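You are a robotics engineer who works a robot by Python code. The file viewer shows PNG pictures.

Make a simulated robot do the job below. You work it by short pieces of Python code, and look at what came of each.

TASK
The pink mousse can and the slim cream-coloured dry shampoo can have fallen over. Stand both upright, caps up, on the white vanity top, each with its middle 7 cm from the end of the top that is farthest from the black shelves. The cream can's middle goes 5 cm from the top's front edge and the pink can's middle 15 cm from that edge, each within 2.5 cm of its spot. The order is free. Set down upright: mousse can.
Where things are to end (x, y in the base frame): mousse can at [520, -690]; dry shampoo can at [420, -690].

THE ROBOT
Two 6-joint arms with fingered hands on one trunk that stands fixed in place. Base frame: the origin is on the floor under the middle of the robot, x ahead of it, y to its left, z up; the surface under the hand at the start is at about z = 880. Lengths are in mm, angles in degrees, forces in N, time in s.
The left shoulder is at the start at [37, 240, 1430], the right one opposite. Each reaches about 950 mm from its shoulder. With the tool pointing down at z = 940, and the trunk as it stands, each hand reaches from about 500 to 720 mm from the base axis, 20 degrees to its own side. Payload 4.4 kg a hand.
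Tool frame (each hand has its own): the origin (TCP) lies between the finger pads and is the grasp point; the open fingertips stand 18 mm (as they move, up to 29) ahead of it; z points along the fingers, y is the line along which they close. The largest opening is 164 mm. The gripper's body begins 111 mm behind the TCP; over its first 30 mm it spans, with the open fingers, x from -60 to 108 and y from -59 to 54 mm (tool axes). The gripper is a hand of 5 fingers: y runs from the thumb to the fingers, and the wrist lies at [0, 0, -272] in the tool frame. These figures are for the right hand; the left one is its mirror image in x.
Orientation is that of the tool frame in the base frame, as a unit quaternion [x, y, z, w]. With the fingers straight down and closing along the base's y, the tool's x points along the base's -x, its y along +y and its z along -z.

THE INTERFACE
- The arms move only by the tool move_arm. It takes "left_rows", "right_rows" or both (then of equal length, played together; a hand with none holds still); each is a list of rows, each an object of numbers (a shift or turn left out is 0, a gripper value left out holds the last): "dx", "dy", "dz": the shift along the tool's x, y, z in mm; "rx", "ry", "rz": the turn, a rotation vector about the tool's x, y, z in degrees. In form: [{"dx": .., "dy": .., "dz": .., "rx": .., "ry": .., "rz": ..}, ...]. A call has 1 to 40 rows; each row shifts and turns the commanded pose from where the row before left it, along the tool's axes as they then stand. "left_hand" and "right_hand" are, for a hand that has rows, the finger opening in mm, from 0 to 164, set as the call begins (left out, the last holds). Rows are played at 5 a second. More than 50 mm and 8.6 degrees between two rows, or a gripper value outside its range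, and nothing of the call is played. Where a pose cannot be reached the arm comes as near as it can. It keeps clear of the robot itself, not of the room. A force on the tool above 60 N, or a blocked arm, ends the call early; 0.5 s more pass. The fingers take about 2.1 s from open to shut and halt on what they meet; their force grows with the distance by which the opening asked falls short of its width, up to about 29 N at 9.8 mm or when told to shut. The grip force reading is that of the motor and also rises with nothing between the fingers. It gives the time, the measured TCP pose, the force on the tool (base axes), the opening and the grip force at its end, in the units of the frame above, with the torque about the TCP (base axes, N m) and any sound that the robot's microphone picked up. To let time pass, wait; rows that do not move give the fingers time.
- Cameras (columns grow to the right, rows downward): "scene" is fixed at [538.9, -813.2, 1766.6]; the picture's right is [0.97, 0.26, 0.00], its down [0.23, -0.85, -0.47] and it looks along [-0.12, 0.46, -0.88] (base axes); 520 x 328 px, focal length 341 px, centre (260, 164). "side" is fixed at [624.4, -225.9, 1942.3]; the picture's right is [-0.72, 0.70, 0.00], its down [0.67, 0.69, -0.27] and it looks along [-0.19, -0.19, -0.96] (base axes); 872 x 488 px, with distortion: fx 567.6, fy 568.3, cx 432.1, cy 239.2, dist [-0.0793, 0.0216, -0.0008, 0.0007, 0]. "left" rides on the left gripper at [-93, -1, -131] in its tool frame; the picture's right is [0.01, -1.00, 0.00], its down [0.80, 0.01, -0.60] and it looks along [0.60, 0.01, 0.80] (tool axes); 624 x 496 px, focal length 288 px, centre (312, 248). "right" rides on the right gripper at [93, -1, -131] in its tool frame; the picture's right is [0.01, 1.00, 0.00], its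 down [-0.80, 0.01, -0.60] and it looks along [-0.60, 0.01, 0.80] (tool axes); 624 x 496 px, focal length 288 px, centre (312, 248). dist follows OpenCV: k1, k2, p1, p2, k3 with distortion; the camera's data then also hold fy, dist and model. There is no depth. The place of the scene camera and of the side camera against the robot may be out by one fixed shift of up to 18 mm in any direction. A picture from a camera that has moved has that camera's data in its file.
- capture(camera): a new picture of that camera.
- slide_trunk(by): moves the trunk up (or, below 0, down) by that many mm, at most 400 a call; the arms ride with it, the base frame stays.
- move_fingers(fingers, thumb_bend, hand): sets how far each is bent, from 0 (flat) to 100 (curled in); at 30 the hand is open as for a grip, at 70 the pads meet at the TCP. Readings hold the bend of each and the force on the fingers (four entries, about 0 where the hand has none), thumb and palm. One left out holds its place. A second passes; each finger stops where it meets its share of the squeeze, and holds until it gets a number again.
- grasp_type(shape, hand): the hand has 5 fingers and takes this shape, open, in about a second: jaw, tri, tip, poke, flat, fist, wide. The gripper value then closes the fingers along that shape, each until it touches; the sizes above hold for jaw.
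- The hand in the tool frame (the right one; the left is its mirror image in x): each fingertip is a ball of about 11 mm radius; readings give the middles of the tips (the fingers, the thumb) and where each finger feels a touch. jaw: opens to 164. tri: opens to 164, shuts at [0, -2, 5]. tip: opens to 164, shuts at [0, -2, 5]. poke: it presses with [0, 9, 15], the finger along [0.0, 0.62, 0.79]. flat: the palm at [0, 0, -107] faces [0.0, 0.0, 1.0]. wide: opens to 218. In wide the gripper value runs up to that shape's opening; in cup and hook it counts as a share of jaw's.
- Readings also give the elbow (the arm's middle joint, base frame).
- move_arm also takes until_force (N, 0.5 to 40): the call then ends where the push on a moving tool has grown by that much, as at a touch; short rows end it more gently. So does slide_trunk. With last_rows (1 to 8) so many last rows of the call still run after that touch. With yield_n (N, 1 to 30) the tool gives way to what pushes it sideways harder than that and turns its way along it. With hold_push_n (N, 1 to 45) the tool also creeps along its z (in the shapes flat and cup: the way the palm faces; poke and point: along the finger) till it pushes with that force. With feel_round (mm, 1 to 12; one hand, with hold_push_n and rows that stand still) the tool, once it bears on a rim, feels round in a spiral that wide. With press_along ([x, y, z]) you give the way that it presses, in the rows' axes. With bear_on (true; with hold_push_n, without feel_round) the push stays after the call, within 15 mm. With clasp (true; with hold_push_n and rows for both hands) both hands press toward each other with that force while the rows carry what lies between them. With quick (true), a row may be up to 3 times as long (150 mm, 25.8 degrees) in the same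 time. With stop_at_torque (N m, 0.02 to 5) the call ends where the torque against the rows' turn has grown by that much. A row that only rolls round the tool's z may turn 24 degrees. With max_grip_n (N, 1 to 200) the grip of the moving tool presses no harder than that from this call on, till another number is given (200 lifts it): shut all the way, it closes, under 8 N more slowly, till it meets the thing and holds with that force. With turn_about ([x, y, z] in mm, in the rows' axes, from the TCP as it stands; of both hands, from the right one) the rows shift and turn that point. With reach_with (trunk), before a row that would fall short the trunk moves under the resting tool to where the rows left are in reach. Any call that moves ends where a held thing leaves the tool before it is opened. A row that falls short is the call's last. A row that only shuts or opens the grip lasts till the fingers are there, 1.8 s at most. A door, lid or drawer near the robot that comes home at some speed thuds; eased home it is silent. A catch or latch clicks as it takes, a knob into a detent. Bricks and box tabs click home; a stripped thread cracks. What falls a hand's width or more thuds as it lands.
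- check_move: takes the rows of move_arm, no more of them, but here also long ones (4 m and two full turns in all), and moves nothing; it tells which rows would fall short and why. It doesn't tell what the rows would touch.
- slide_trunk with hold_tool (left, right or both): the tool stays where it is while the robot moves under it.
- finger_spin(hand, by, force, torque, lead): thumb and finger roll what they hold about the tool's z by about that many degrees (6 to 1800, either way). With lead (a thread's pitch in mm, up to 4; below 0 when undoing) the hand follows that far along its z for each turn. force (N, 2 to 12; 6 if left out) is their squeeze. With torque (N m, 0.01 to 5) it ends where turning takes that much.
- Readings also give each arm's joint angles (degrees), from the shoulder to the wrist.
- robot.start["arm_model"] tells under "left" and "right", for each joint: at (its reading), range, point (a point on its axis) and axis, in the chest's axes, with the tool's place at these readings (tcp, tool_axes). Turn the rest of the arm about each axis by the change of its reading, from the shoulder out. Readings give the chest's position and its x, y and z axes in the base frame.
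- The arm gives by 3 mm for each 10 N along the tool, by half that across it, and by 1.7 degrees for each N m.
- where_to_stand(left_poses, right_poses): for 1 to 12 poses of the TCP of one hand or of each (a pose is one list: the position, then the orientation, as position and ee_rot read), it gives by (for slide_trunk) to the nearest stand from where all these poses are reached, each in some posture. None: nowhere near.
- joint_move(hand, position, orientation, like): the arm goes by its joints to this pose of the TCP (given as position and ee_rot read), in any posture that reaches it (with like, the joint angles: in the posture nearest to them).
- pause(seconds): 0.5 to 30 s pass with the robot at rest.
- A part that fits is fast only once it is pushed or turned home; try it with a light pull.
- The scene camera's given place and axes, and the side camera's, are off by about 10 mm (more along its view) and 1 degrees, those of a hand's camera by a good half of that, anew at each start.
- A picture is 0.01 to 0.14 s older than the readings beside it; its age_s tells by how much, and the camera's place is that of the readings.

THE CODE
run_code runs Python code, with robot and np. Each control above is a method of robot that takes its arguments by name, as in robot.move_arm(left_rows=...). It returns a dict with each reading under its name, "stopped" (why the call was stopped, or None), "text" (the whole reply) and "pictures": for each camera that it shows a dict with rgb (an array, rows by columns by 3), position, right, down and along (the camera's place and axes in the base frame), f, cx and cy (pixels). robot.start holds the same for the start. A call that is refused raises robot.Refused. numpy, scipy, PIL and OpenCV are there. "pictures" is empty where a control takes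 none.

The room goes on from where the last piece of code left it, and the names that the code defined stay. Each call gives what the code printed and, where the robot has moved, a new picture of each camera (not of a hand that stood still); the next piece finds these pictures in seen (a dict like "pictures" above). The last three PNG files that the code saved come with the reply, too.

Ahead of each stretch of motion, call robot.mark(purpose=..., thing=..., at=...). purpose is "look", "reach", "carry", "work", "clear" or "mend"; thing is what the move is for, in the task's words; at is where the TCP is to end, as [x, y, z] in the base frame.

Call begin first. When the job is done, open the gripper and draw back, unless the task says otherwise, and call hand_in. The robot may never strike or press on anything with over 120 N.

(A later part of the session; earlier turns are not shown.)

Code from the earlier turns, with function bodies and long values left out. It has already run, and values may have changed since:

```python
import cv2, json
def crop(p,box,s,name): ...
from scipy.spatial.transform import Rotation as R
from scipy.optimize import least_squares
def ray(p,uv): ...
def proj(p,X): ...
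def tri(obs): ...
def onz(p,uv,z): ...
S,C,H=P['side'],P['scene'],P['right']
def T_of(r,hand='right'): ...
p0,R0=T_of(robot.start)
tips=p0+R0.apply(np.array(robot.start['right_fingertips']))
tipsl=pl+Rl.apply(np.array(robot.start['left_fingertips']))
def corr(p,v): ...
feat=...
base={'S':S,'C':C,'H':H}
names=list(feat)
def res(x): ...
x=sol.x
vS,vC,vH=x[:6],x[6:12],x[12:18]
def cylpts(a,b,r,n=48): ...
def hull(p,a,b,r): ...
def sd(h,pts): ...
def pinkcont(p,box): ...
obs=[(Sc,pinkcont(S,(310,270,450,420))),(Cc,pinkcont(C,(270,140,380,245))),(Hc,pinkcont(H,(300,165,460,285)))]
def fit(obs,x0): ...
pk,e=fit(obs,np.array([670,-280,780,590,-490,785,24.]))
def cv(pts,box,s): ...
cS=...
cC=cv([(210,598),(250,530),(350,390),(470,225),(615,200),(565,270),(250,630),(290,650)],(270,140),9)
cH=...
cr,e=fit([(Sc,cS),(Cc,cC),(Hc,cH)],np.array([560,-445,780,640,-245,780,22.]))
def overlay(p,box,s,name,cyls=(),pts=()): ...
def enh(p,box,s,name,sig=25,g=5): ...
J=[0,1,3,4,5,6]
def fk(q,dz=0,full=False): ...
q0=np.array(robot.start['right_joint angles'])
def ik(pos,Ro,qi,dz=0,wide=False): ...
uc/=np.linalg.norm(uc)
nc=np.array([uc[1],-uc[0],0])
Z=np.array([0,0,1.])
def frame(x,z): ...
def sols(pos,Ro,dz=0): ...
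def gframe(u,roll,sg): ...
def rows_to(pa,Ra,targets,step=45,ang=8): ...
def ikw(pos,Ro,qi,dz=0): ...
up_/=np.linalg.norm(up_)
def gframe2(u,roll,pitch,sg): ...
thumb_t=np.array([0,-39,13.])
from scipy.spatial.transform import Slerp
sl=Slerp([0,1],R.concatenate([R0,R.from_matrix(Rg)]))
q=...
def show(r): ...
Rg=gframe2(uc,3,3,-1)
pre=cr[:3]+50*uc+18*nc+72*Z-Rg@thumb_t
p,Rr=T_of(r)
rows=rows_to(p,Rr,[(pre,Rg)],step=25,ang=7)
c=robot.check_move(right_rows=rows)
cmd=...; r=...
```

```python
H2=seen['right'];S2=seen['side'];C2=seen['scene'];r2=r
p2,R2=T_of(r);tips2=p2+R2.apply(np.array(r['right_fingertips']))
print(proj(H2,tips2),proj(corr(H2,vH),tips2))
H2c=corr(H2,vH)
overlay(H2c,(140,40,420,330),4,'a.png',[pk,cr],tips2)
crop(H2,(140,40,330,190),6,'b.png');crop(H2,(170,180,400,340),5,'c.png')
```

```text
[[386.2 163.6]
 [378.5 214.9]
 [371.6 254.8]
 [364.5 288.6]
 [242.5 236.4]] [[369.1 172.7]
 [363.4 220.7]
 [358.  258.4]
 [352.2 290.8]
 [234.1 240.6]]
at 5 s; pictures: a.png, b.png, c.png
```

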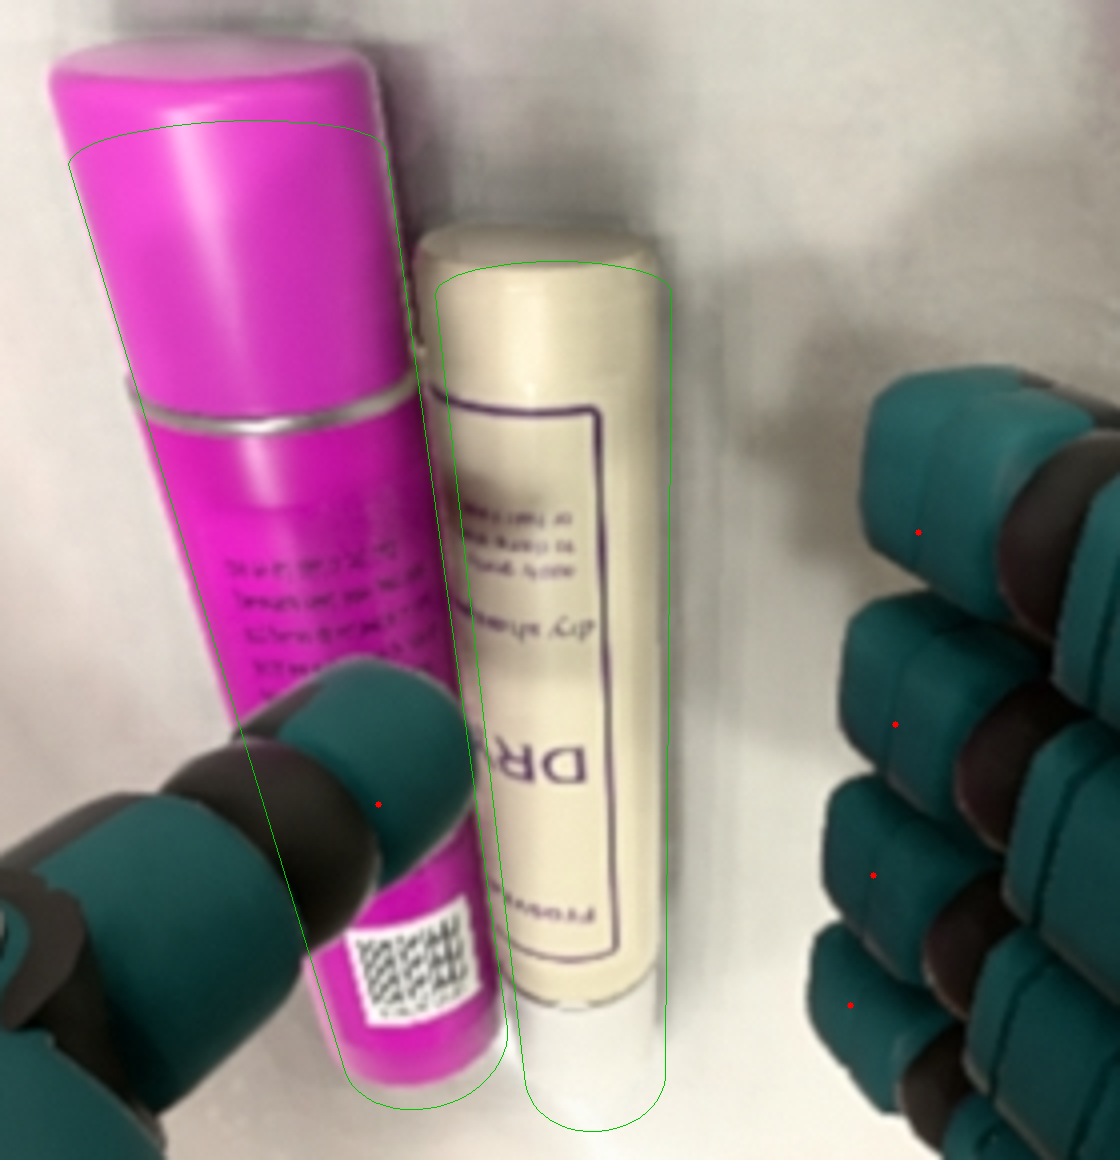

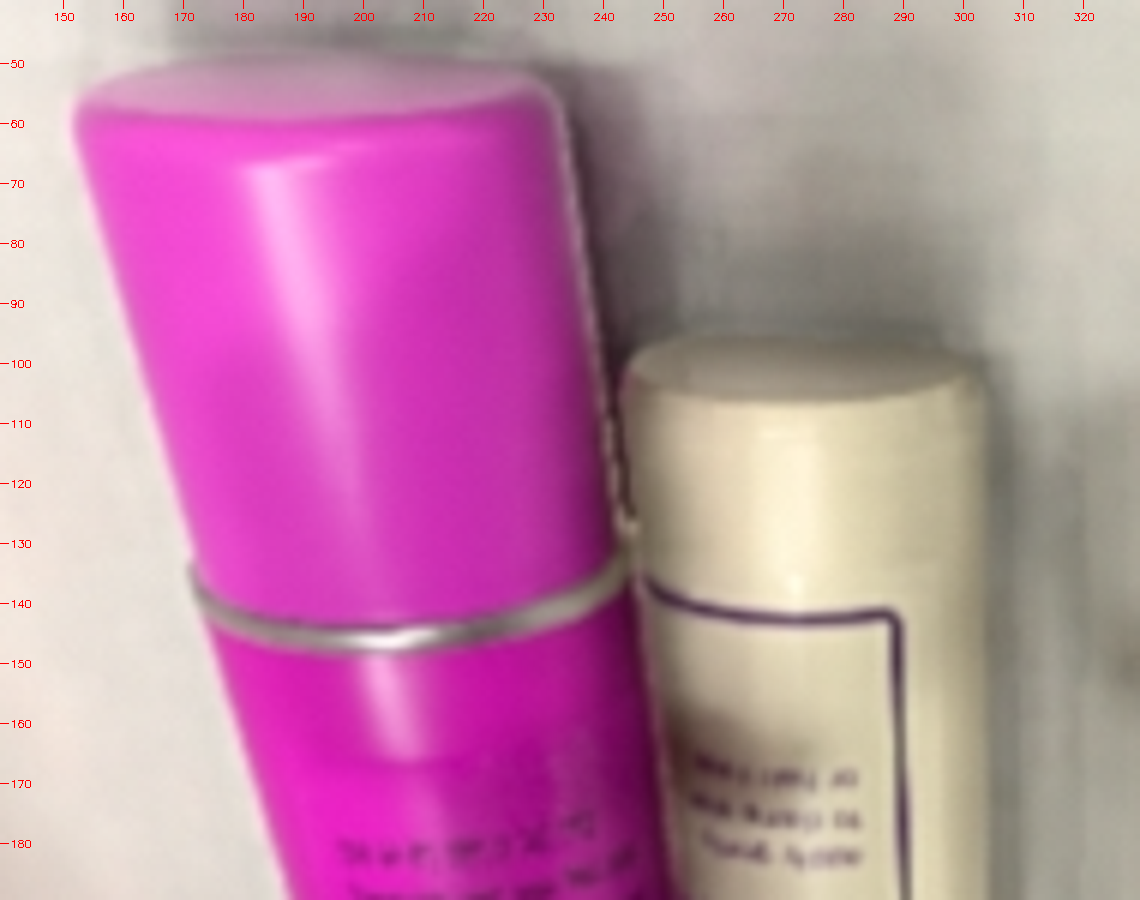

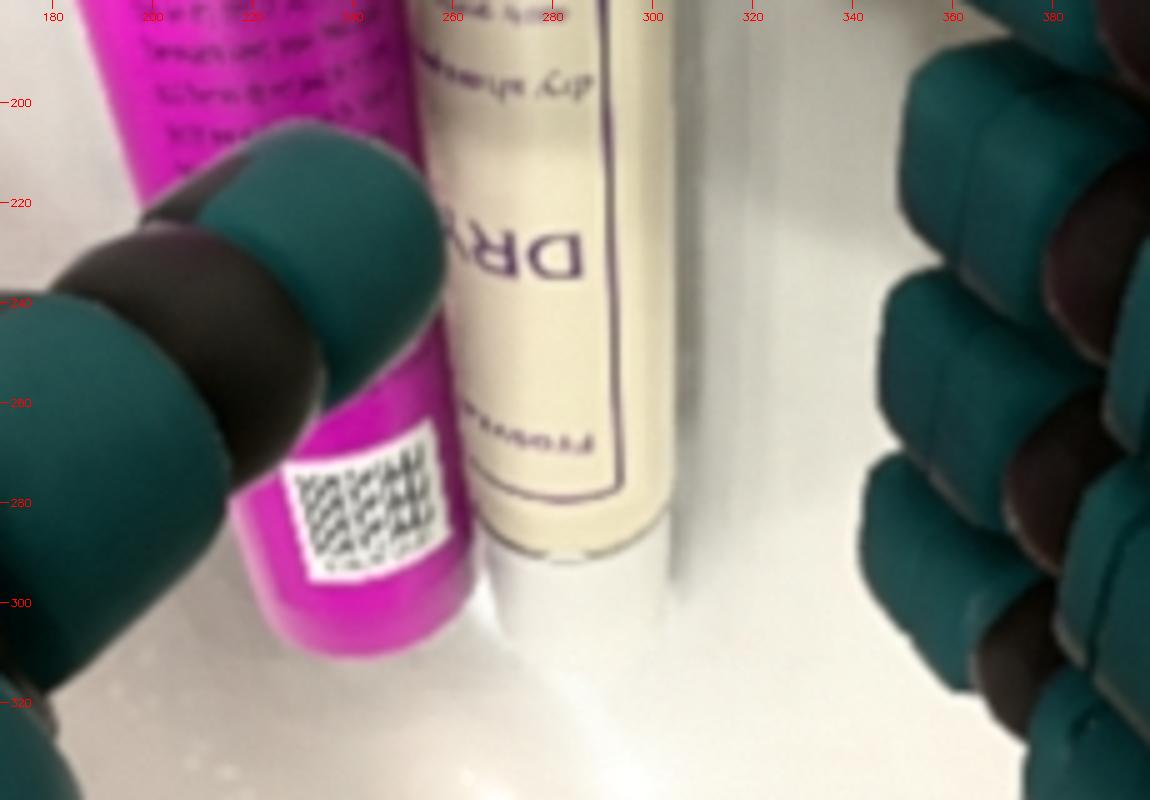

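```python
feat['qr']['K']=(242.3,280.3);feat['bl']['K']=(288.8,141.7);feat['tl']['K']=(293.3,276.5);feat['D']['K']=(280.5,230.5)
feat['ctr']={'S':(341.5,118.5)}; del feat['ctr']
base['K']=H2
def res2(x):
    cam={c:corr(base[c],x[6*i:6*i+6]) for i,c in enumerate('SCH')};cam['K']=corr(H2,x[12:18])
    zt=x[18]; X=x[19:].reshape(-1,3); r=[]
    for i,c in enumerate('SCH'):
        r+=list(x[6*i:6*i+3]/(5 if c=='H' else 12))+list(x[6*i+3:6*i+6]/(0.5 if c=='H' else 0.8))
    r.append((zt-880)/4)
    for n,Xi in zip(names,X):
        for c,uv in feat[n].items(): r+=list((proj(cam[c],Xi)[0]-uv)/(0.7 if c!='K' else 1.0))
        if n in('t1','t2','t3'): r.append(Xi[2]/2)
        if n=='far': r+=[(Xi[0]-370)/2,(Xi[2]-zt)/1]
    r+=list((proj(cam['C'],[370,-760,zt])[0]-(199.2,296.7))/0.8)
    r+=list((proj(cam['H'],[370,-760,zt])[0]-(94,73.3))/1.0)
    for c,uv in [('S',(440,215)),('S',(474,250)),('H',(459.7,81))]: r.append((onz(cam[c],uv,zt)[0]-370)/2)
    for c,uv in [('S',(251.5,190.7)),('S',(324.2,130.5)),('H',(140.7,203))]: r.append((onz(cam[c],uv,zt)[1]+760)/2)
    r+=list(((proj(cam['S'],tips[:4])-np.array([(452.3,190),(438.8,202.3),(425.8,214.5),(412,227)]))/2).ravel())
    r+=list((proj(cam['C'],tips[4])[0]-(228.3,220.5))/1.2)+list((proj(cam['C'],tipsl[4])[0]-(362.3,34.5))/1.2)
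    r+=list(((proj(cam['K'],tips2)-np.array([(379,157),(371,210),(365,253),(360,290),(235,229)]))/4).ravel())
    r+=list((proj(cam['H'],tips[4])[0]-(132,230))/4)
    return np.array(r)
sol=least_squares(res2,x,loss='soft_l1');x=sol.x
print(x[:18].reshape(3,6).round(2),x[18]);print(res2(x))
for n,Xi in zip(names,x[19:].reshape(-1,3)): print(n,Xi)
vS,vC,vH=x[:6],x[6:12],x[12:18]
Sc,Cc,Hc,H2c=corr(S,vS),corr(C,vC),corr(H,vH),corr(H2,vH)
pK=np.vstack([cv([(73,120),(110,75),(200,52),(300,45),(420,52),(530,78),(560,130),(590,300),(620,520),(100,240),(150,400),(195,570),(240,740),(290,895)],(140,40),6),cv([(80,0),(135,195),(235,515),(270,615),(310,648),(360,658),(420,640),(470,585)],(170,180),5)])
cK=np.vstack([cv([(622,385),(680,345),(790,335),(900,343),(985,385),(988,600),(988,890),(632,520)],(140,40),6),cv([(675,20),(675,250),(672,490),(670,580),(478,520),(495,600)],(170,180),5)])
pk,e=fit([(Sc,obs[0][1]),(Cc,obs[1][1]),(Hc,obs[2][1]),(H2c,pK)],pk);print(pk,e,np.linalg.norm(pk[:3]-pk[3:6]))
cr,e=fit([(Sc,cS),(Cc,cC),(Hc,cH),(H2c,cK)],cr);print(cr,e,np.linalg.norm(cr[:3]-cr[3:6]))
overlay(H2c,(40,30,600,400),2,'a.png',[pk,cr],tips2)
def intool(p,uv,xx,pt,Rt):
    o,d=ray(p,uv);o=Rt.inv().apply(o-pt);d=Rt.inv().apply(d);return o+d*(xx-o[0])/d[0]
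for n,uv,xx in [('th disc',(112,279),14),('th mid',(175,275),0),('th dip',(207,252),0),('th tip',(235,229),0),('f disc',(530,187),56),('f dip',(408,175),43),('f mid',(440,185),43),('f tip',(379,157),43)]: print(n,intool(H2c,uv,xx,p2,R2))
for n,uv,xx in [('th disc',(104,280),14),('th tip',(132,230),0),('f disc',(566,193),56)]: print('open',n,intool(Hc,uv,xx,p0,R0))
```

```text
[[-7.   3.3 10.   0.1  0.4 -0.4]
 [ 9.5  5.6 -2.8 -0.7 -0.   1.4]
 [ 6.4  5.6 -2.6  1.1 -0.1  0.1]] 874.8203774275099
[-0.6  0.3  0.8  0.1  0.5 -0.6  0.8  0.5 -0.2 -0.9 -0.   1.8  1.3  1.1 -0.5  2.1 -0.3  0.2 -1.3 -0.5  0.1 -0.   0.3 -0.3  0.7  1.4  0.1 -0.   0.1
 -0.5  0.2  0.   0.1 -0.1  0.1 -0.3  0.1  0.1  0.3 -0.  -0.1  0.3  0.2 -2.1 -0.1  1.1 -0.2 -0.1 -0.2  0.8  0.1  1.2  0.6 -0.3  1.4 -0.1  0.6  0.3
 -0.2  0.5  0.1 -0.5  0.2 -0.8 -0.2 -0.4  0.2 -0.6 -0.1  0.1 -0.1  0.1  0.   0.6 -0.3  1.1  0.2  0.5 -0.5 -0.  -0.   3.7 -0.1  0.5 -0.2  0.6  0.6
  0.  -0.3 -0.2 -0.  -0.4 -0.1 -0.1  0.5 -0.9  0.2  0.1 -0.5 -0.8 -0.4 -2.3  0.5  1.4  2.6 -0.2  0.2 -1.2 -0.3  0.3 -0.5  0.2 -0.3  0.1 -0.3  0.3
  1.2 -2.6 -0.5 -1.1 -1.7  0.7 -1.1  0.2 -1.  -0.5 -1.2 -1.2 -0.4  0.9  0.8  0.2]
qr [ 658.3 -319.   804.5]
bl [ 563.9 -423.2  799.6]
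tl [ 613.8 -302.   797.4]
D [ 599.7 -358.6  801.9]
green [ 710.4 -666.6 1011.6]
brown [ 664.6 -721.8 1040.5]
white [ 808.1 -533.5 1035.8]
mint [ 802.4 -632.2 1058.5]
pinkb [ 733.  -726.8 1030. ]
blue [ 760.5 -593.3 1046.8]
far [377.5  38.9 874.7]
t1 [-450.2 -463.6    0.1]
t2 [-455.4 -810.2   -0.1]
t3 [-450.9 -115.1    0.1]
[ 683.9 -284.1  785.2  597.3 -487.5  801.    22.9] 0.8750284742955815 221.65309457546422
[ 566.3 -447.3  784.   647.  -250.   782.1   20.6] 0.831372059112565 213.1519648538549
th disc [ 14.  -72.6 -51.7]
th mid [  0.  -58.8 -33.1]
th dip [  0.  -49.1 -14.7]
th tip [  0.  -39.4   8.2]
f disc [ 56.   70.5 -55.7]
f dip [ 43.   48.  -14.1]
f mid [ 43.   58.3 -24.6]
f tip [43.  39.7  9.9]
open th disc [ 14.  -74.8 -53.9]
open th tip [  0.  -98.4   3.9]
open f disc [ 56.   75.9 -62.4]
at 5 s; pictures: a.png
```

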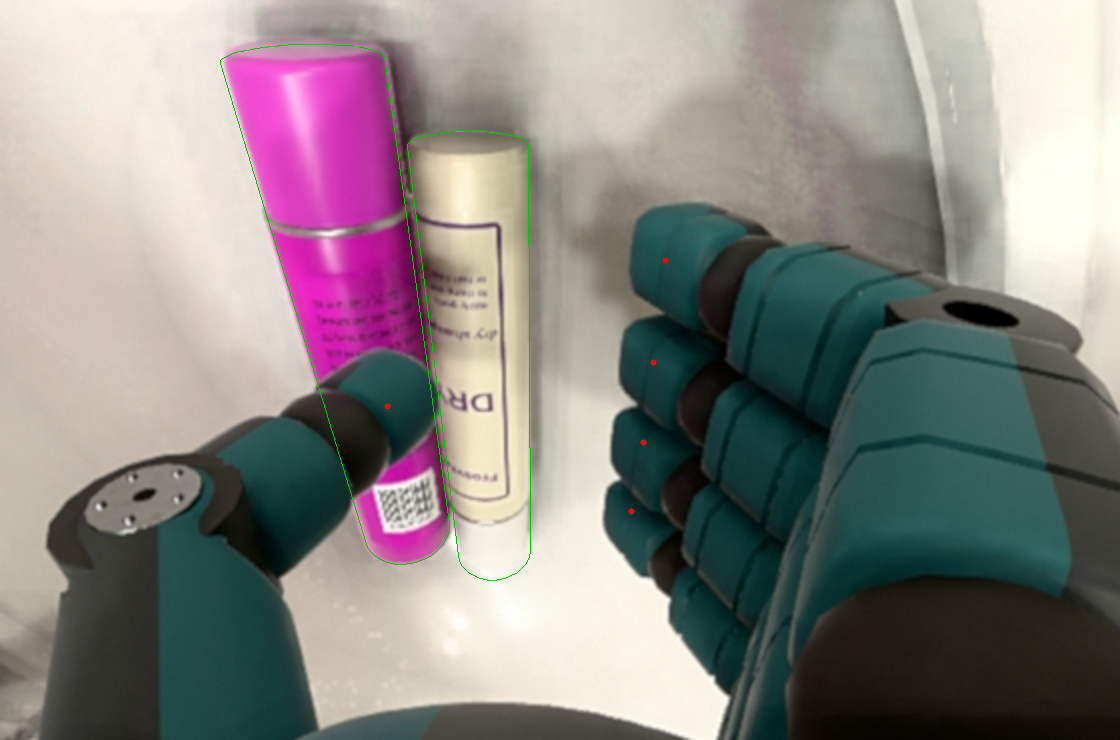

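```python
uc=(cr[3:6]-cr[:3]);uc/=np.linalg.norm(uc); nc=np.array([uc[1],-uc[0],0]);nc/=np.linalg.norm(nc);hc=np.cross(nc,uc)
Bc=np.stack([uc,nc,hc],1);oc=cr[:3].copy()
def incan(r):
    p,Rr=T_of(r);return (p+Rr.apply(np.array(r['right_fingertips']))-oc)@Bc
print(incan(r2))
thumb_t=np.array([0.3,-39.4,3.9])
bias=p2-pre   # measured minus commanded
def tcp_for(s,n,h): return oc+Bc@np.array([s,n,h],float)-Rg@thumb_t-bias*0.7
def go(targets,step=45,ang=8,**k):
    global cmd
    rows=rows_to(cmd[0],cmd[1],targets,step,ang)
    r=robot.move_arm(right_rows=rows,**k)
    if r['stopped']:
        p,Rr=T_of(r);cmd=(p,Rr.as_matrix())
    else: cmd=(np.array(targets[-1][0],float),targets[-1][1])
    return r
end=tcp_for(127,34,0)
robot.mark(purpose='reach',thing='dry shampoo can',at=[float(v) for v in end])
r=go([(tcp_for(52,15,39),Rg)],step=15);print(r['stopped'],r['right_force'],incan(r))
if not r['stopped']:
    r=go([(tcp_for(*w),Rg) for w in [(58,16,32),(72,20.5,27.5),(86,25,22.5),(100,29.5,16),(114,32.5,8.5),(127,34,0)]],step=6,until_force=8)
    show(r);print(incan(r))
```

```text
[[  9.  -60.3  73.4]
 [ 37.6 -61.1  75.1]
 [ 65.1 -61.3  76.9]
 [ 94.  -60.8  78.3]
 [ 51.5  14.2  82.1]]
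None [-0.4, 0.1, 0.1] [[ 10.4 -59.8  30. ]
 [ 39.  -60.6  31.7]
 [ 66.5 -60.8  33.6]
 [ 95.4 -60.3  35. ]
 [ 53.   14.7  38.6]]
stopped stopped in row 14 (right hand): the force on the tool changed by as much as was asked; the commanded pose now lies on the row's line, as far along as the tool got
t 9.3
right_position [597.3, -345.2, 798.7]
right_ee_rot [-0.558, 0.829, -0.01, 0.036]
right_force [-2.7, 1.0, 1.0]
right_torque [-0.04, -0.06, 0.01]
right_grip_width 49.6
right_grasp_force 0.1
right_bend [58.0, 58.0]
right_finger forces [0.1, 0.0, 0.0, 0.0, 3.0, 0.0]
right_fingertips [[42.8, 35.6, 6.2], [14.1, 36.2, 6.1], [-13.5, 36.2, 5.9], [-42.4, 35.5, 6.2], [0.0, -38.7, 3.0]]
right_joint angles [31.4, 20.0, 0.0, 63.5, -159.0, 90.4, 22.4]
chest position [11.6, -0.6, 1341.8]
right_touch [None, None, None, None, [-2.5, -53.5, 1.4]]
right joints allow a turn about the tool's z of [150.0, -190.0]
stopped in row 14 (right hand) the force on the tool changed by as much as was asked; the commanded pose now lies on the row's line, as far along as the tool got
[[ 63.7 -45.    5. ]
 [ 92.3 -45.8   6.7]
 [119.9 -45.9   8.5]
 [148.8 -45.3   9.9]
 [106.3  28.8  14.9]]
at 9 s; pictures: scene, right, side
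```

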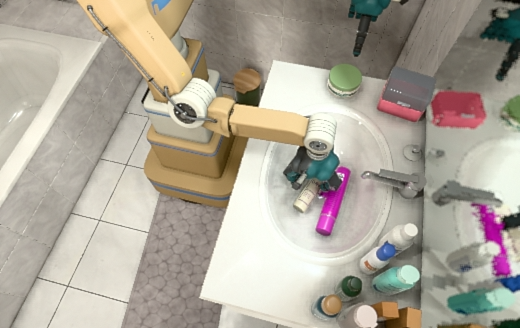

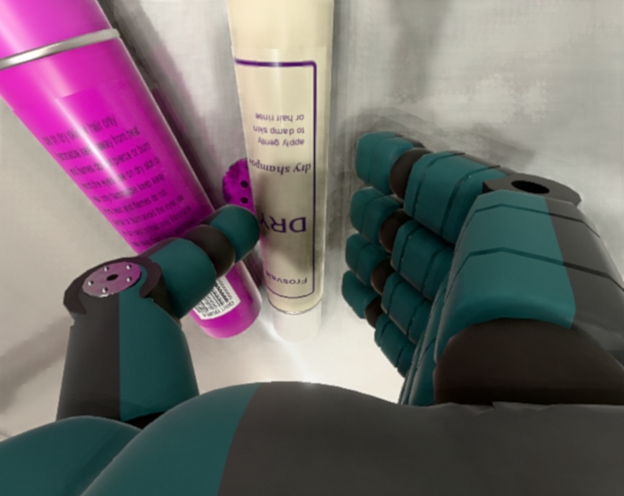

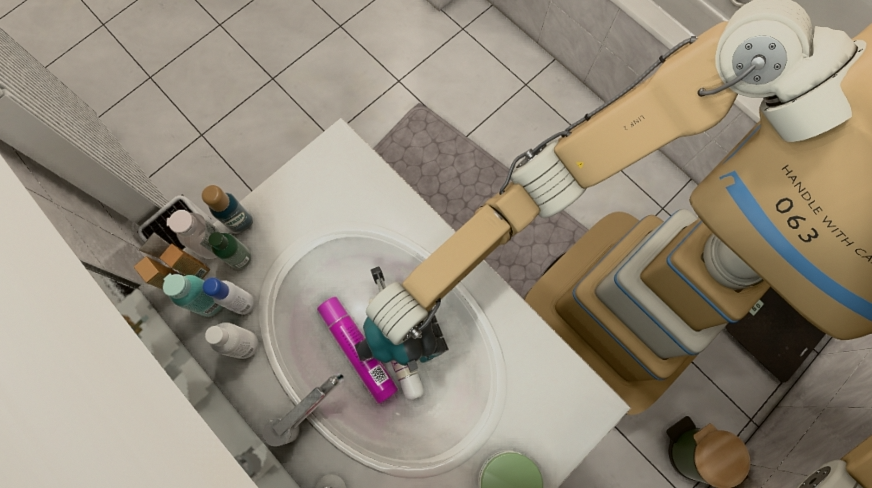

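```python
r3=r;H3=corr(seen['right'],vH);S3=corr(seen['side'],vS);C3=corr(seen['scene'],vC)
p3,R3=T_of(r)
def pinkedge(p,box,excl=None,s=3):
    a=p['rgb'][box[1]:box[3],box[0]:box[2]].astype(np.float32)
    a=cv2.resize(a,None,fx=s,fy=s,interpolation=cv2.INTER_CUBIC)
    m=(((a[...,0]+a[...,2])/2-a[...,1])>55).astype(np.uint8)
    return m
overlay(H3,(0,0,440,360),3,'a.png',[cr],p3+R3.apply(np.array(r['right_fingertips'])))
crop(seen['side'],(300,270,460,420),6,'b.png');crop(seen['scene'],(270,140,380,245),8,'c.png')
```

```text
at 9 s; pictures: a.png, b.png, c.png
```

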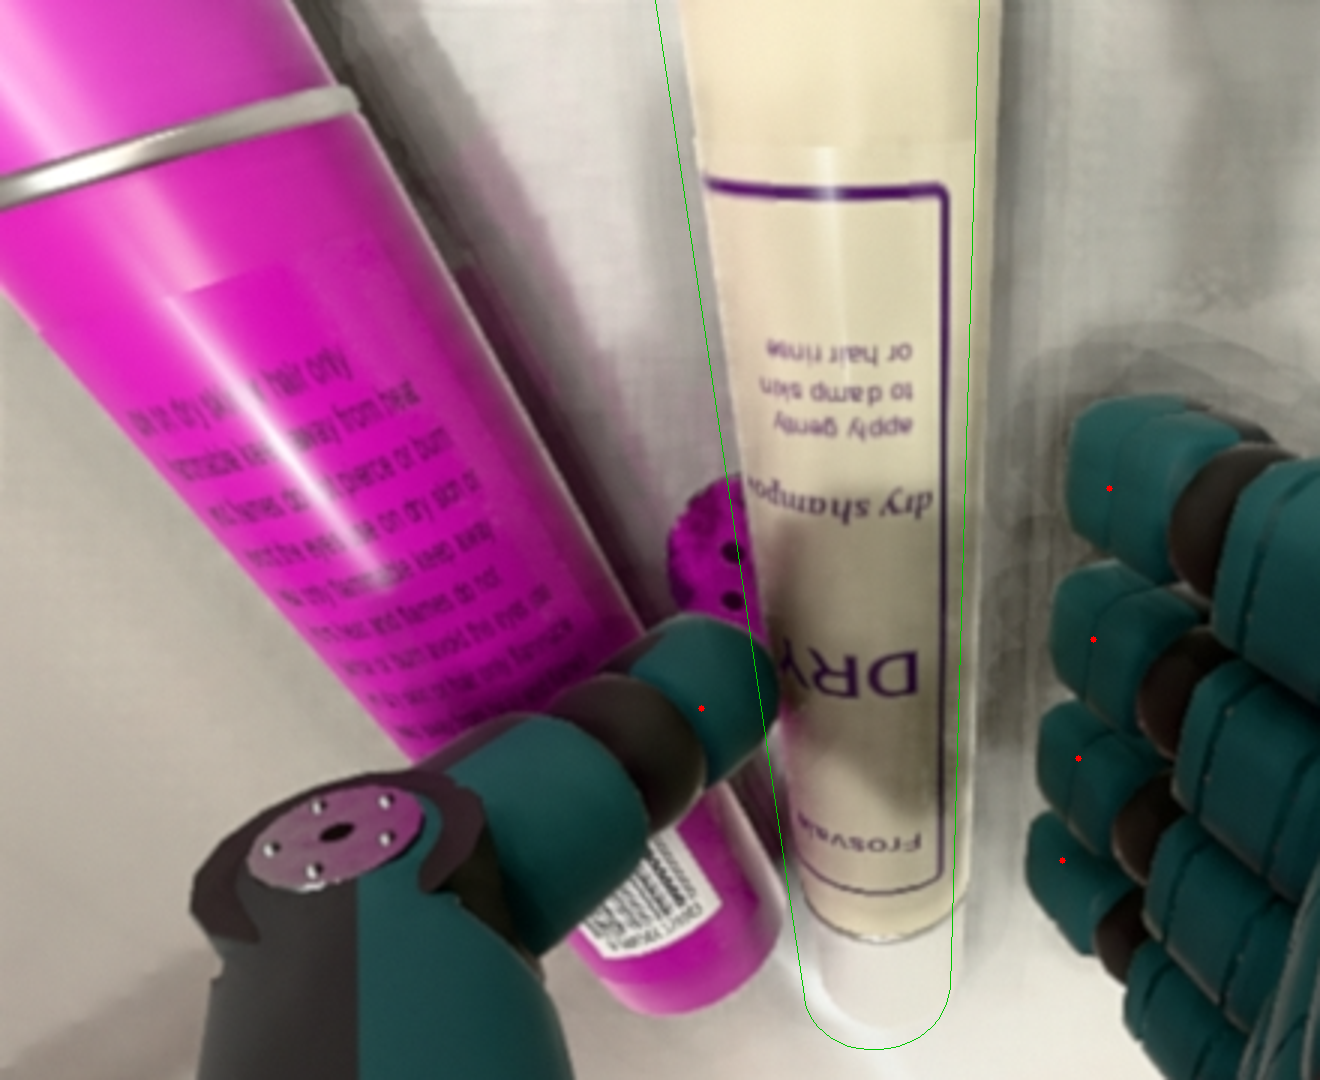

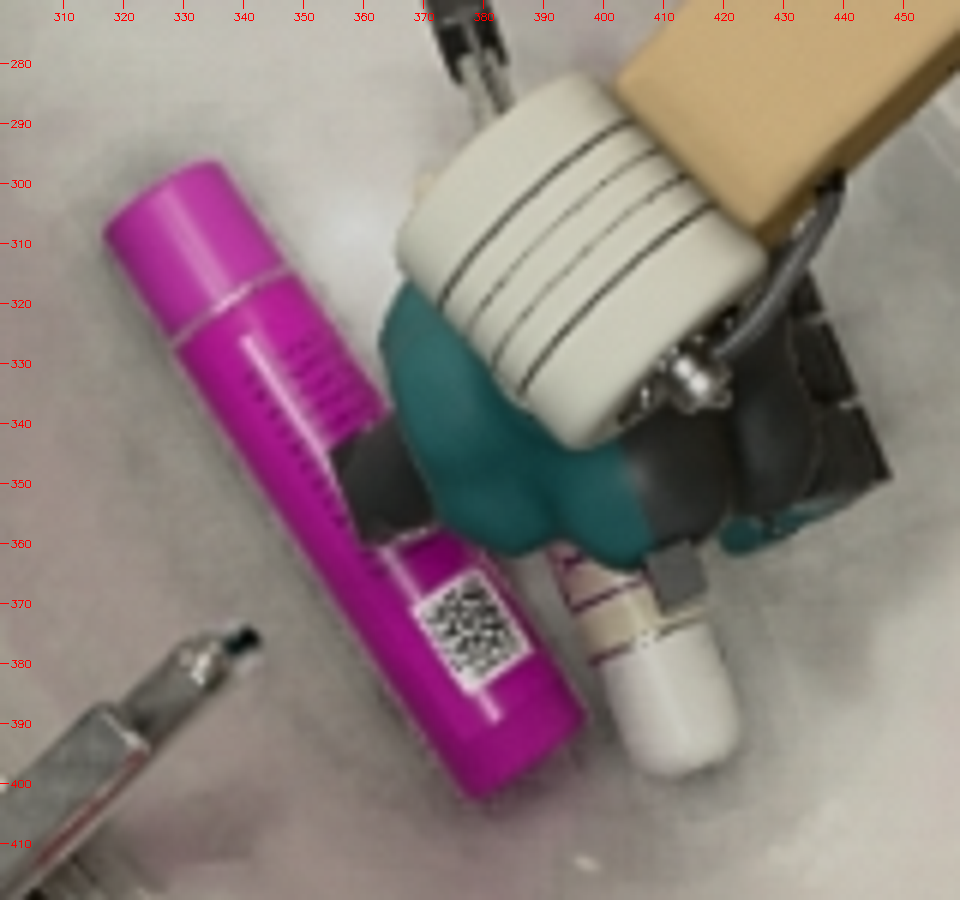

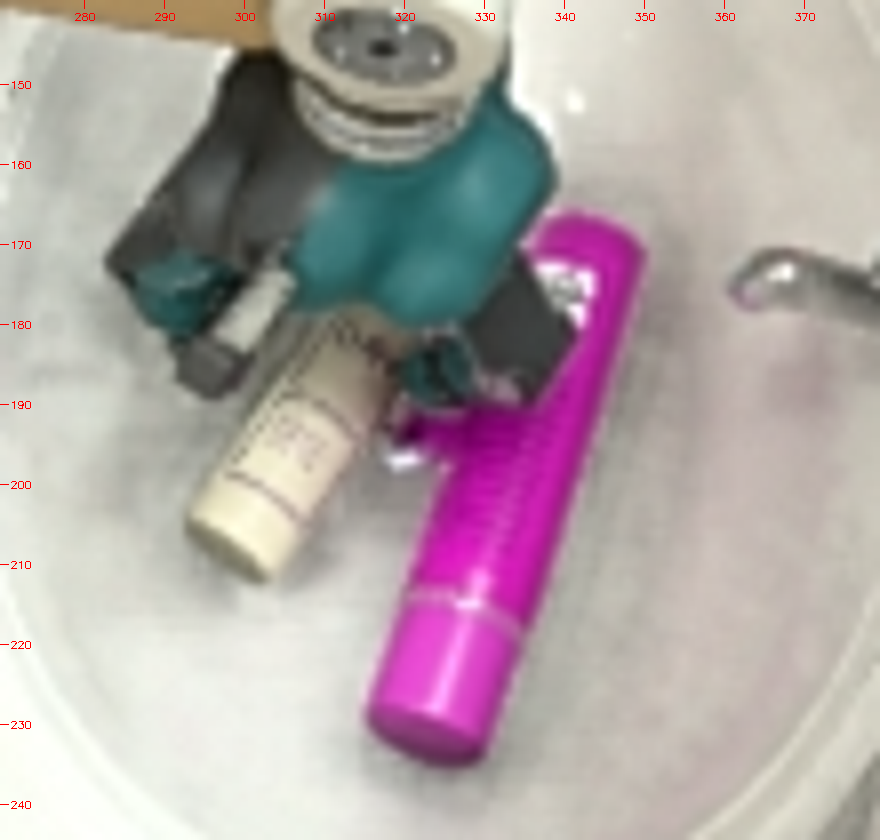

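```python
pS=cv([(104,235),(130,195),(175,168),(215,160),(255,215),(300,290),(385,405),(530,630),(587,715),(545,770),(480,800),(420,715),(300,535),(175,350)],(300,270),6)
pC=cv([(366,715),(400,752),(455,768),(485,750),(525,630),(590,430),(648,260),(620,225),(570,211),(410,595),(445,490)],(270,140),8)
pH=cv([(295,0),(365,120),(500,370),(635,620),(0,285),(200,520),(410,755),(580,950),(620,1000),(680,1013),(750,980),(780,925)],(0,0),3)
pk2,e=fit([(S3,pS),(C3,pC),(H3,pH)],pk+[0,0,0,45,-15,0,0]);print(pk2,e,np.linalg.norm(pk2[:3]-pk2[3:6]))
cS3=cv([(550,555),(595,665),(615,740),(650,775),(700,770),(738,725),(712,620),(415,195)],(300,270),6)
cC3=cv([(185,520),(215,565),(265,582),(310,520),(365,440),(230,445),(290,365)],(270,140),8)
cH3=cv([(682,0),(705,190),(745,470),(790,790),(803,895),(1000,0),(990,300),(978,600),(965,900),(962,970)],(0,0),3)
cr2,e=fit([(S3,cS3),(C3,cC3),(H3,cH3)],cr);print(cr2,e,np.linalg.norm(cr2[:3]-cr2[3:6]))
a,b=(pk2[:3]-oc)@Bc,(pk2[3:6]-oc)@Bc;c,d=(cr2[:3]-oc)@Bc,(cr2[3:6]-oc)@Bc
for s in (70,80,90,100,110): print(s,a+(b-a)*(s-a[0])/(b[0]-a[0]),c+(d-c)*(s-c[0])/(d[0]-c[0]))
```

```text
[ 684.1 -286.8  782.8  645.1 -505.2  803.6   24.6] 0.9681354012399223 222.84937983211827
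[ 564.1 -444.5  784.4  644.1 -248.5  781.5   20.4] 0.5467243781589787 211.73420179806578
70 [70.  74.6 11.3] [70.  -3.2  0.1]
80 [80.  72.5 10.4] [80.  -3.2  0.1]
90 [90.  70.4  9.5] [90.  -3.2  0. ]
100 [100.   68.2   8.7] [100.   -3.2  -0. ]
110 [110.   66.1   7.8] [110.   -3.2  -0.1]
at 9 s; pictures: none, as the robot has not moved
```

```python
now=incan(r3)[4]
tgt=cmd[0]+Bc@(np.array([97,26.5,0.5])-now)
robot.mark(purpose='reach',thing='dry shampoo can',at=[float(v) for v in tgt])
r=go([(tgt,Rg)],step=4,until_force=9);show(r);print(incan(r))
if incan(r)[4,2]<5:
    r=robot.move_arm(right_rows=[{}],right_hand=0);show(r);print(incan(r))
```

```text
stopped stopped in row 5 (right hand): the force on the tool changed by as much as was asked; the commanded pose now lies on the row's line, as far along as the tool got
t 10.8
right_position [593.4, -348.2, 795.0]
right_ee_rot [-0.561, 0.827, -0.011, 0.041]
right_force [-4.1, 0.9, 3.4]
right_torque [-0.08, -0.26, -0.06]
right_grip_width 49.6
right_grasp_force 0.0
right_bend [58.0, 58.0]
right_finger forces [0.0, 0.0, 0.0, 0.1, 5.9, 0.1]
right_fingertips [[42.8, 35.6, 6.2], [14.1, 36.2, 6.1], [-13.5, 36.2, 5.9], [-42.4, 35.5, 6.2], [0.6, -38.8, 4.1]]
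right_joint angles [30.6, 20.3, 0.0, 63.8, -158.5, 89.3, 21.8]
chest position [9.7, 0.4, 1341.5]
right_touch [None, None, None, None, [-2.4, -61.6, -7.3]]
right joints allow a turn about the tool's z of [150.0, -190.0]
stopped in row 5 (right hand) the force on the tool changed by as much as was asked; the commanded pose now lies on the row's line, as far along as the tool got
[[ 59.3 -47.1   0.7]
 [ 87.9 -48.1   2.6]
 [115.5 -48.4   4.6]
 [144.3 -48.    6.2]
 [101.8  26.5  10.3]]
at 11 s; pictures: scene, right, side
```

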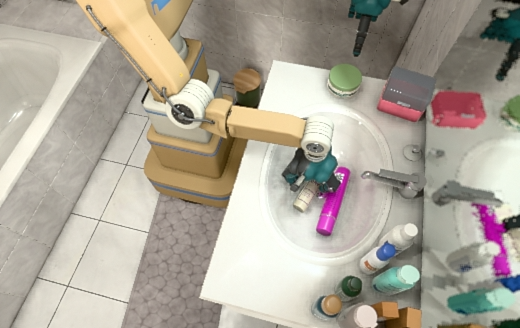

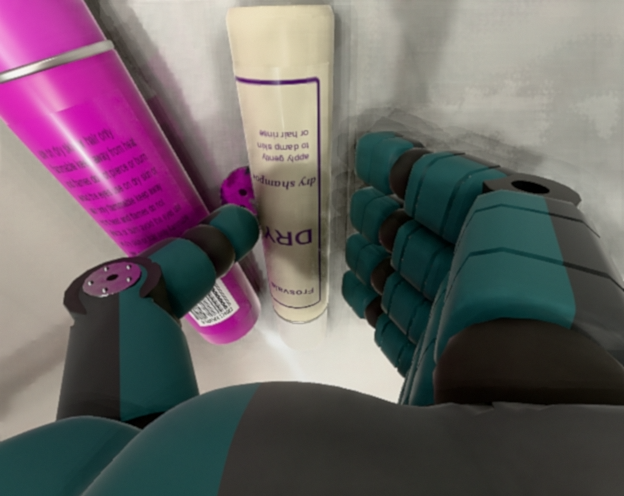

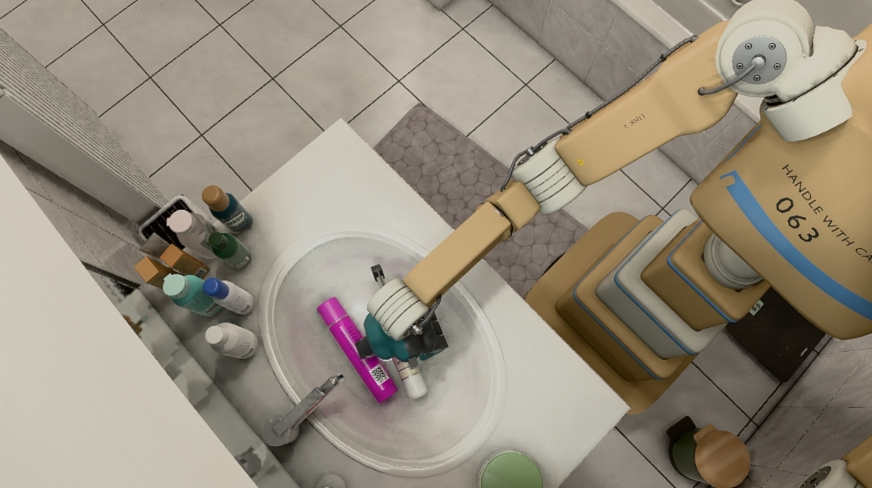

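```python
r4=r;now=incan(r4)[4]
tgt=cmd[0]+Bc@np.array([-2,-5.5,-7.5])
robot.mark(purpose='reach',thing='dry shampoo can',at=[float(v) for v in tgt])
r=go([(tgt,Rg)],step=2.5,until_force=9,right_hand=44);show(r);print(incan(r))
if incan(r)[4,2]<6:
    r=robot.move_arm(right_rows=[{}],right_hand=0);show(r);print(incan(r))
```

```text
stopped None
t 12.0
right_position [591.3, -349.1, 790.5]
right_ee_rot [-0.56, 0.828, -0.005, 0.032]
right_force [0.5, 0.5, 8.6]
right_torque [-0.23, -0.1, 0.07]
right_grip_width 43.1
right_grasp_force 0.0
right_bend [60.0, 59.0]
right_finger forces [4.8, 0.1, 0.0, 0.1, 6.4, 0.0]
right_fingertips [[43.3, 32.2, 6.1], [13.9, 31.8, 5.2], [-14.3, 31.4, 6.1], [-42.9, 32.1, 6.2], [-0.2, -36.9, 3.4]]
right_joint angles [31.3, 20.2, 0.0, 62.1, -158.6, 89.6, 21.6]
chest position [9.9, 0.8, 1341.6]
right_touch [[45.9, 34.0, 18.9], None, None, None, [-2.5, -60.0, -8.7]]
right joints allow a turn about the tool's z of [150.0, -190.0]
[[ 57.2 -45.6  -2.5]
 [ 86.5 -45.5   0. ]
 [114.7 -45.3   0.7]
 [143.3 -46.2   2.2]
 [100.9  22.9   5.7]]
stopped None
t 12.9
right_position [590.2, -348.3, 789.9]
right_ee_rot [-0.56, 0.827, -0.003, 0.034]
right_force [-2.1, 0.2, 7.8]
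right_torque [0.05, -0.14, 0.18]
right_grip_width 36.2
right_grasp_force 0.0
right_bend [62.0, 59.0]
right_finger forces [0.7, 0.1, 0.2, 6.1, 8.7, 0.1]
right_fingertips [[43.4, 27.5, 7.8], [13.2, 27.4, 6.9], [-14.5, 27.4, 7.0], [-42.8, 26.3, 7.2], [0.0, -38.1, 3.2]]
right_joint angles [31.1, 20.3, 0.0, 62.2, -158.3, 89.7, 21.4]
chest position [9.6, 0.7, 1341.5]
left_mean force [-0.05, -0.32, 0.1]
right_mean force [-0.63, 0.22, 8.04]
right_touch [[42.8, 29.1, 19.5], None, None, [-43.5, 18.0, 7.8], [1.3, -26.6, 6.9]]
right joints allow a turn about the tool's z of [150.0, -190.0]
[[ 57.6 -42.2  -4.8]
 [ 87.7 -42.4  -2.1]
 [115.3 -42.6  -0.4]
 [143.6 -41.8   1.1]
 [101.1  22.8   5.3]]
at 13 s; pictures: scene, right, side
```

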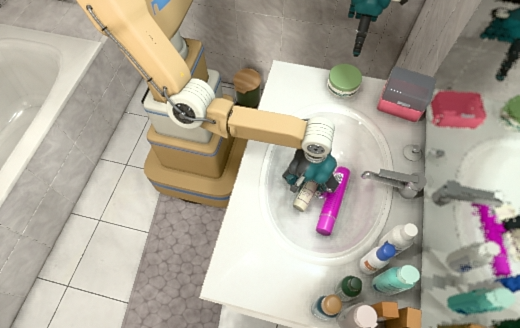

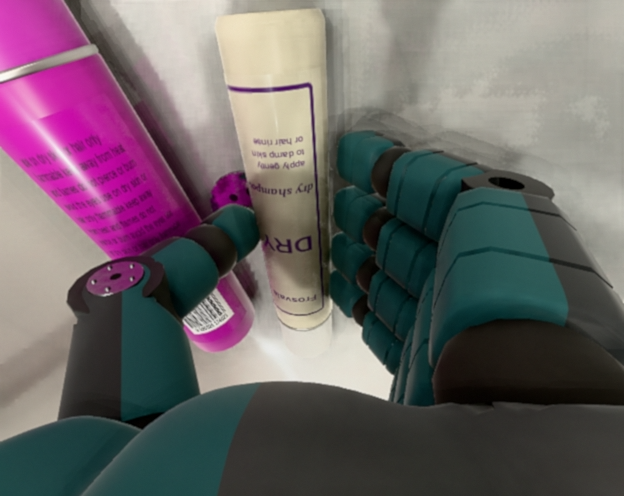

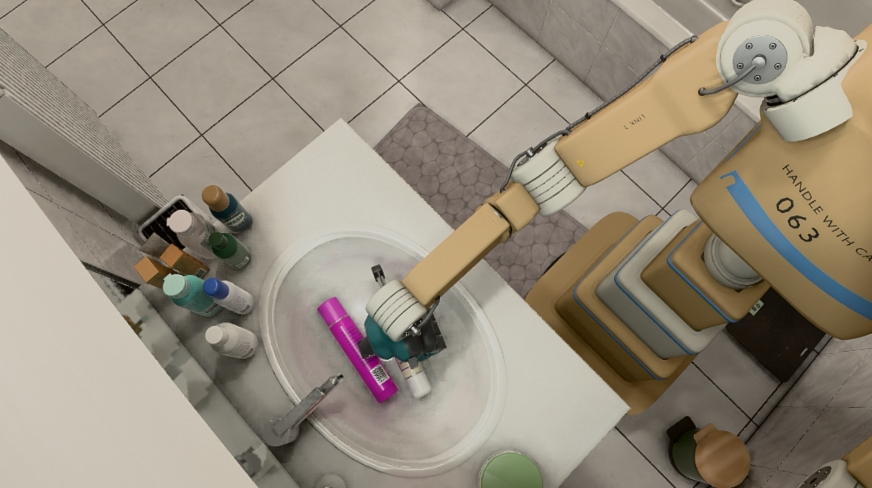

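```python
tgt=cmd[0]+np.array([0,0,1.5])
rows=rows_to(cmd[0],cmd[1],[(tgt,Rg)])+[{}]*3
r=robot.move_arm(right_rows=rows,right_hand=0);cmd=(tgt,Rg);show(r);print(incan(r))
```

```text
stopped None
t 14.1
right_position [590.8, -348.2, 790.0]
right_ee_rot [-0.562, 0.827, -0.004, 0.034]
right_force [0.7, 0.2, 3.0]
right_torque [-0.14, -0.24, 0.34]
right_grip_width 37.0
right_grasp_force 29.4
right_bend [64.0, 58.0]
right_finger forces [0.7, 2.4, 6.5, 15.0, 34.2, 0.0]
right_fingertips [[42.8, 24.2, 6.1], [14.3, 24.1, 5.7], [-14.5, 24.4, 6.0], [-42.7, 24.4, 6.4], [0.6, -36.9, 1.8]]
right_joint angles [30.9, 20.2, 0.0, 62.5, -158.4, 89.5, 21.3]
chest position [9.7, -1.3, 1341.0]
left_mean force [-0.11, 0.01, 0.13]
right_mean force [-2.89, 1.39, 5.07]
right_touch [[41.6, 12.7, 7.1], [14.3, 14.6, 6.4], [-14.0, 15.1, 7.1], [-43.0, 14.6, 8.3], [0.0, -27.0, 5.1]]
right joints allow a turn about the tool's z of [150.0, -190.0]
[[ 58.3 -38.3  -2.8]
 [ 86.8 -38.5  -0.7]
 [115.5 -39.2   0.7]
 [143.7 -39.5   2. ]
 [100.8  22.1   6.7]]
at 14 s; pictures: scene, side
```

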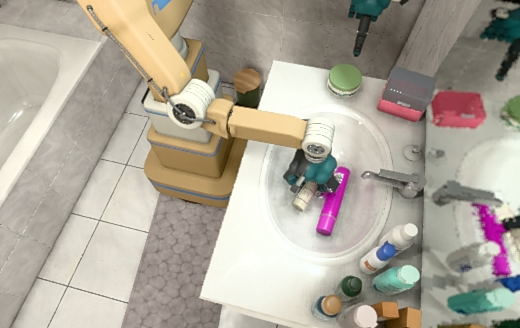

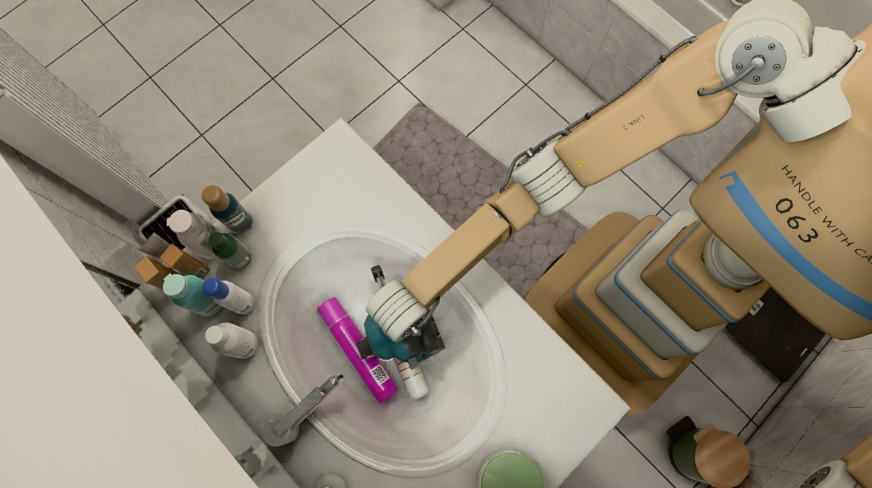

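```python
rgrip=r
lift=cmd[0]+np.array([-22,-18,135])
print(ikw(lift,Rg,r['right_joint angles'],-80))
robot.mark(purpose='carry',thing='dry shampoo can',at=[float(v) for v in lift])
r=go([(cmd[0]+np.array([-2,0.5,12]),Rg),(cmd[0]+np.array([-6,-2,35]),Rg),(lift,Rg)],step=26);show(r)
```

```text
(array([  30.7,   28.2,    0. ,   82.3, -149.9,  108.4,   28.1]), np.float64(0.0))
stopped None
t 15.9
right_position [568.2, -368.6, 924.3]
right_ee_rot [-0.558, 0.829, -0.002, 0.032]
right_force [-0.4, -0.4, -1.7]
right_torque [0.02, 0.01, -0.01]
right_grip_width 36.6
right_grasp_force 28.6
right_bend [64.0, 58.0]
right_finger forces [4.0, 5.5, 7.4, 9.2, 25.5, 0.0]
right_fingertips [[43.8, 23.1, 6.5], [13.8, 23.4, 5.9], [-14.5, 24.4, 6.0], [-42.7, 24.4, 6.4], [0.6, -36.9, 1.8]]
right_joint angles [30.7, 28.8, 0.0, 83.6, -148.8, 109.6, 29.0]
chest position [10.7, -1.6, 1341.2]
right_touch [[43.0, 14.1, 7.1], [14.0, 14.0, 7.3], [-14.6, 14.9, 6.7], [-43.4, 14.9, 7.9], [0.3, -26.1, 5.6]]
right joints allow a turn about the tool's z of [140.0, -200.0]
at 16 s; pictures: scene, right, side
```

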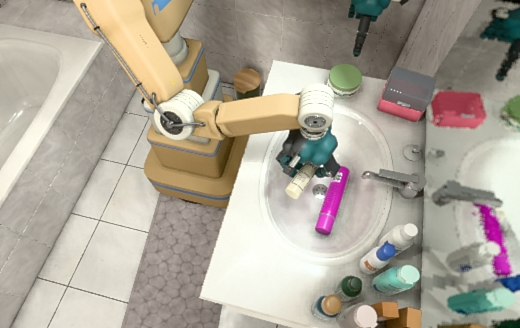

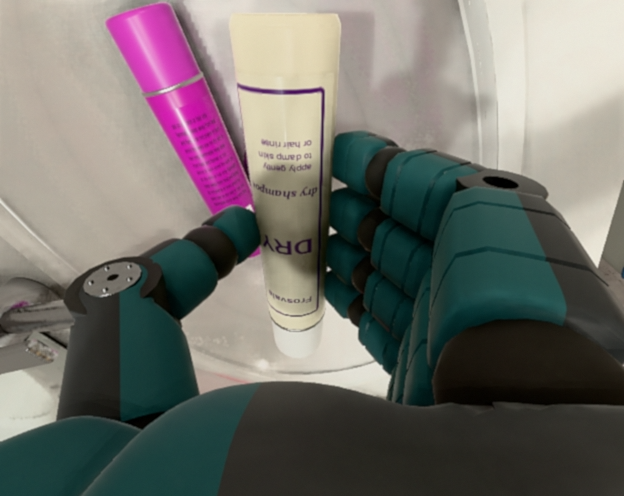

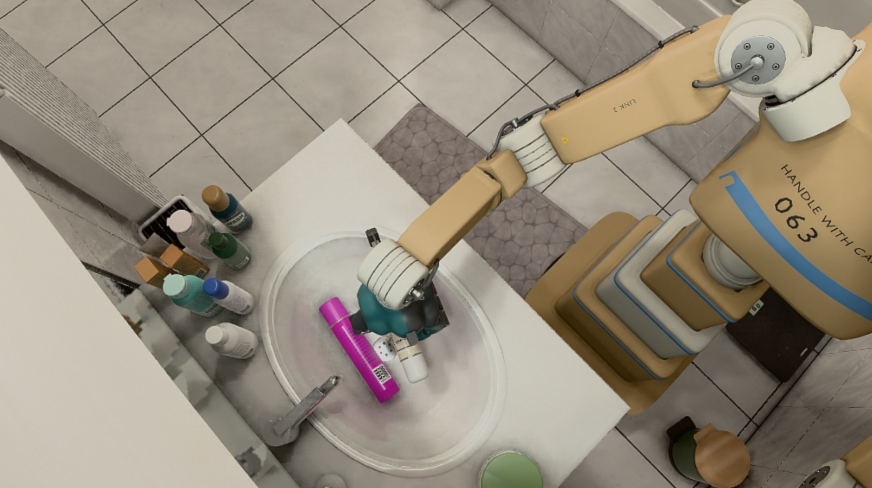

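```python
r5=r;p5,R5=T_of(r);H5=corr(seen['right'],vH);S5=corr(seen['side'],vS);C5=corr(seen['scene'],vC)
pg,Rgm=T_of(rgrip)
aT=Rgm.inv().apply(oc+Bc@np.array([1,-8,1.5])-pg);bT=Rgm.inv().apply(oc+Bc@np.array([213,-8,1.0])-pg);print(aT,bT)
g=np.r_[p5+R5.apply(aT),p5+R5.apply(bT),20.4]
overlay(H5,(190,0,390,380),3,'a.png',[g]);overlay(S5,(350,290,470,400),7,'b.png',[g]);overlay(C5,(270,130,370,240),8,'c.png',[g])
```

```text
[100.2  -5.7  -0.4] [-111.4   -7.7   13. ]
at 16 s; pictures: a.png, b.png, c.png
```

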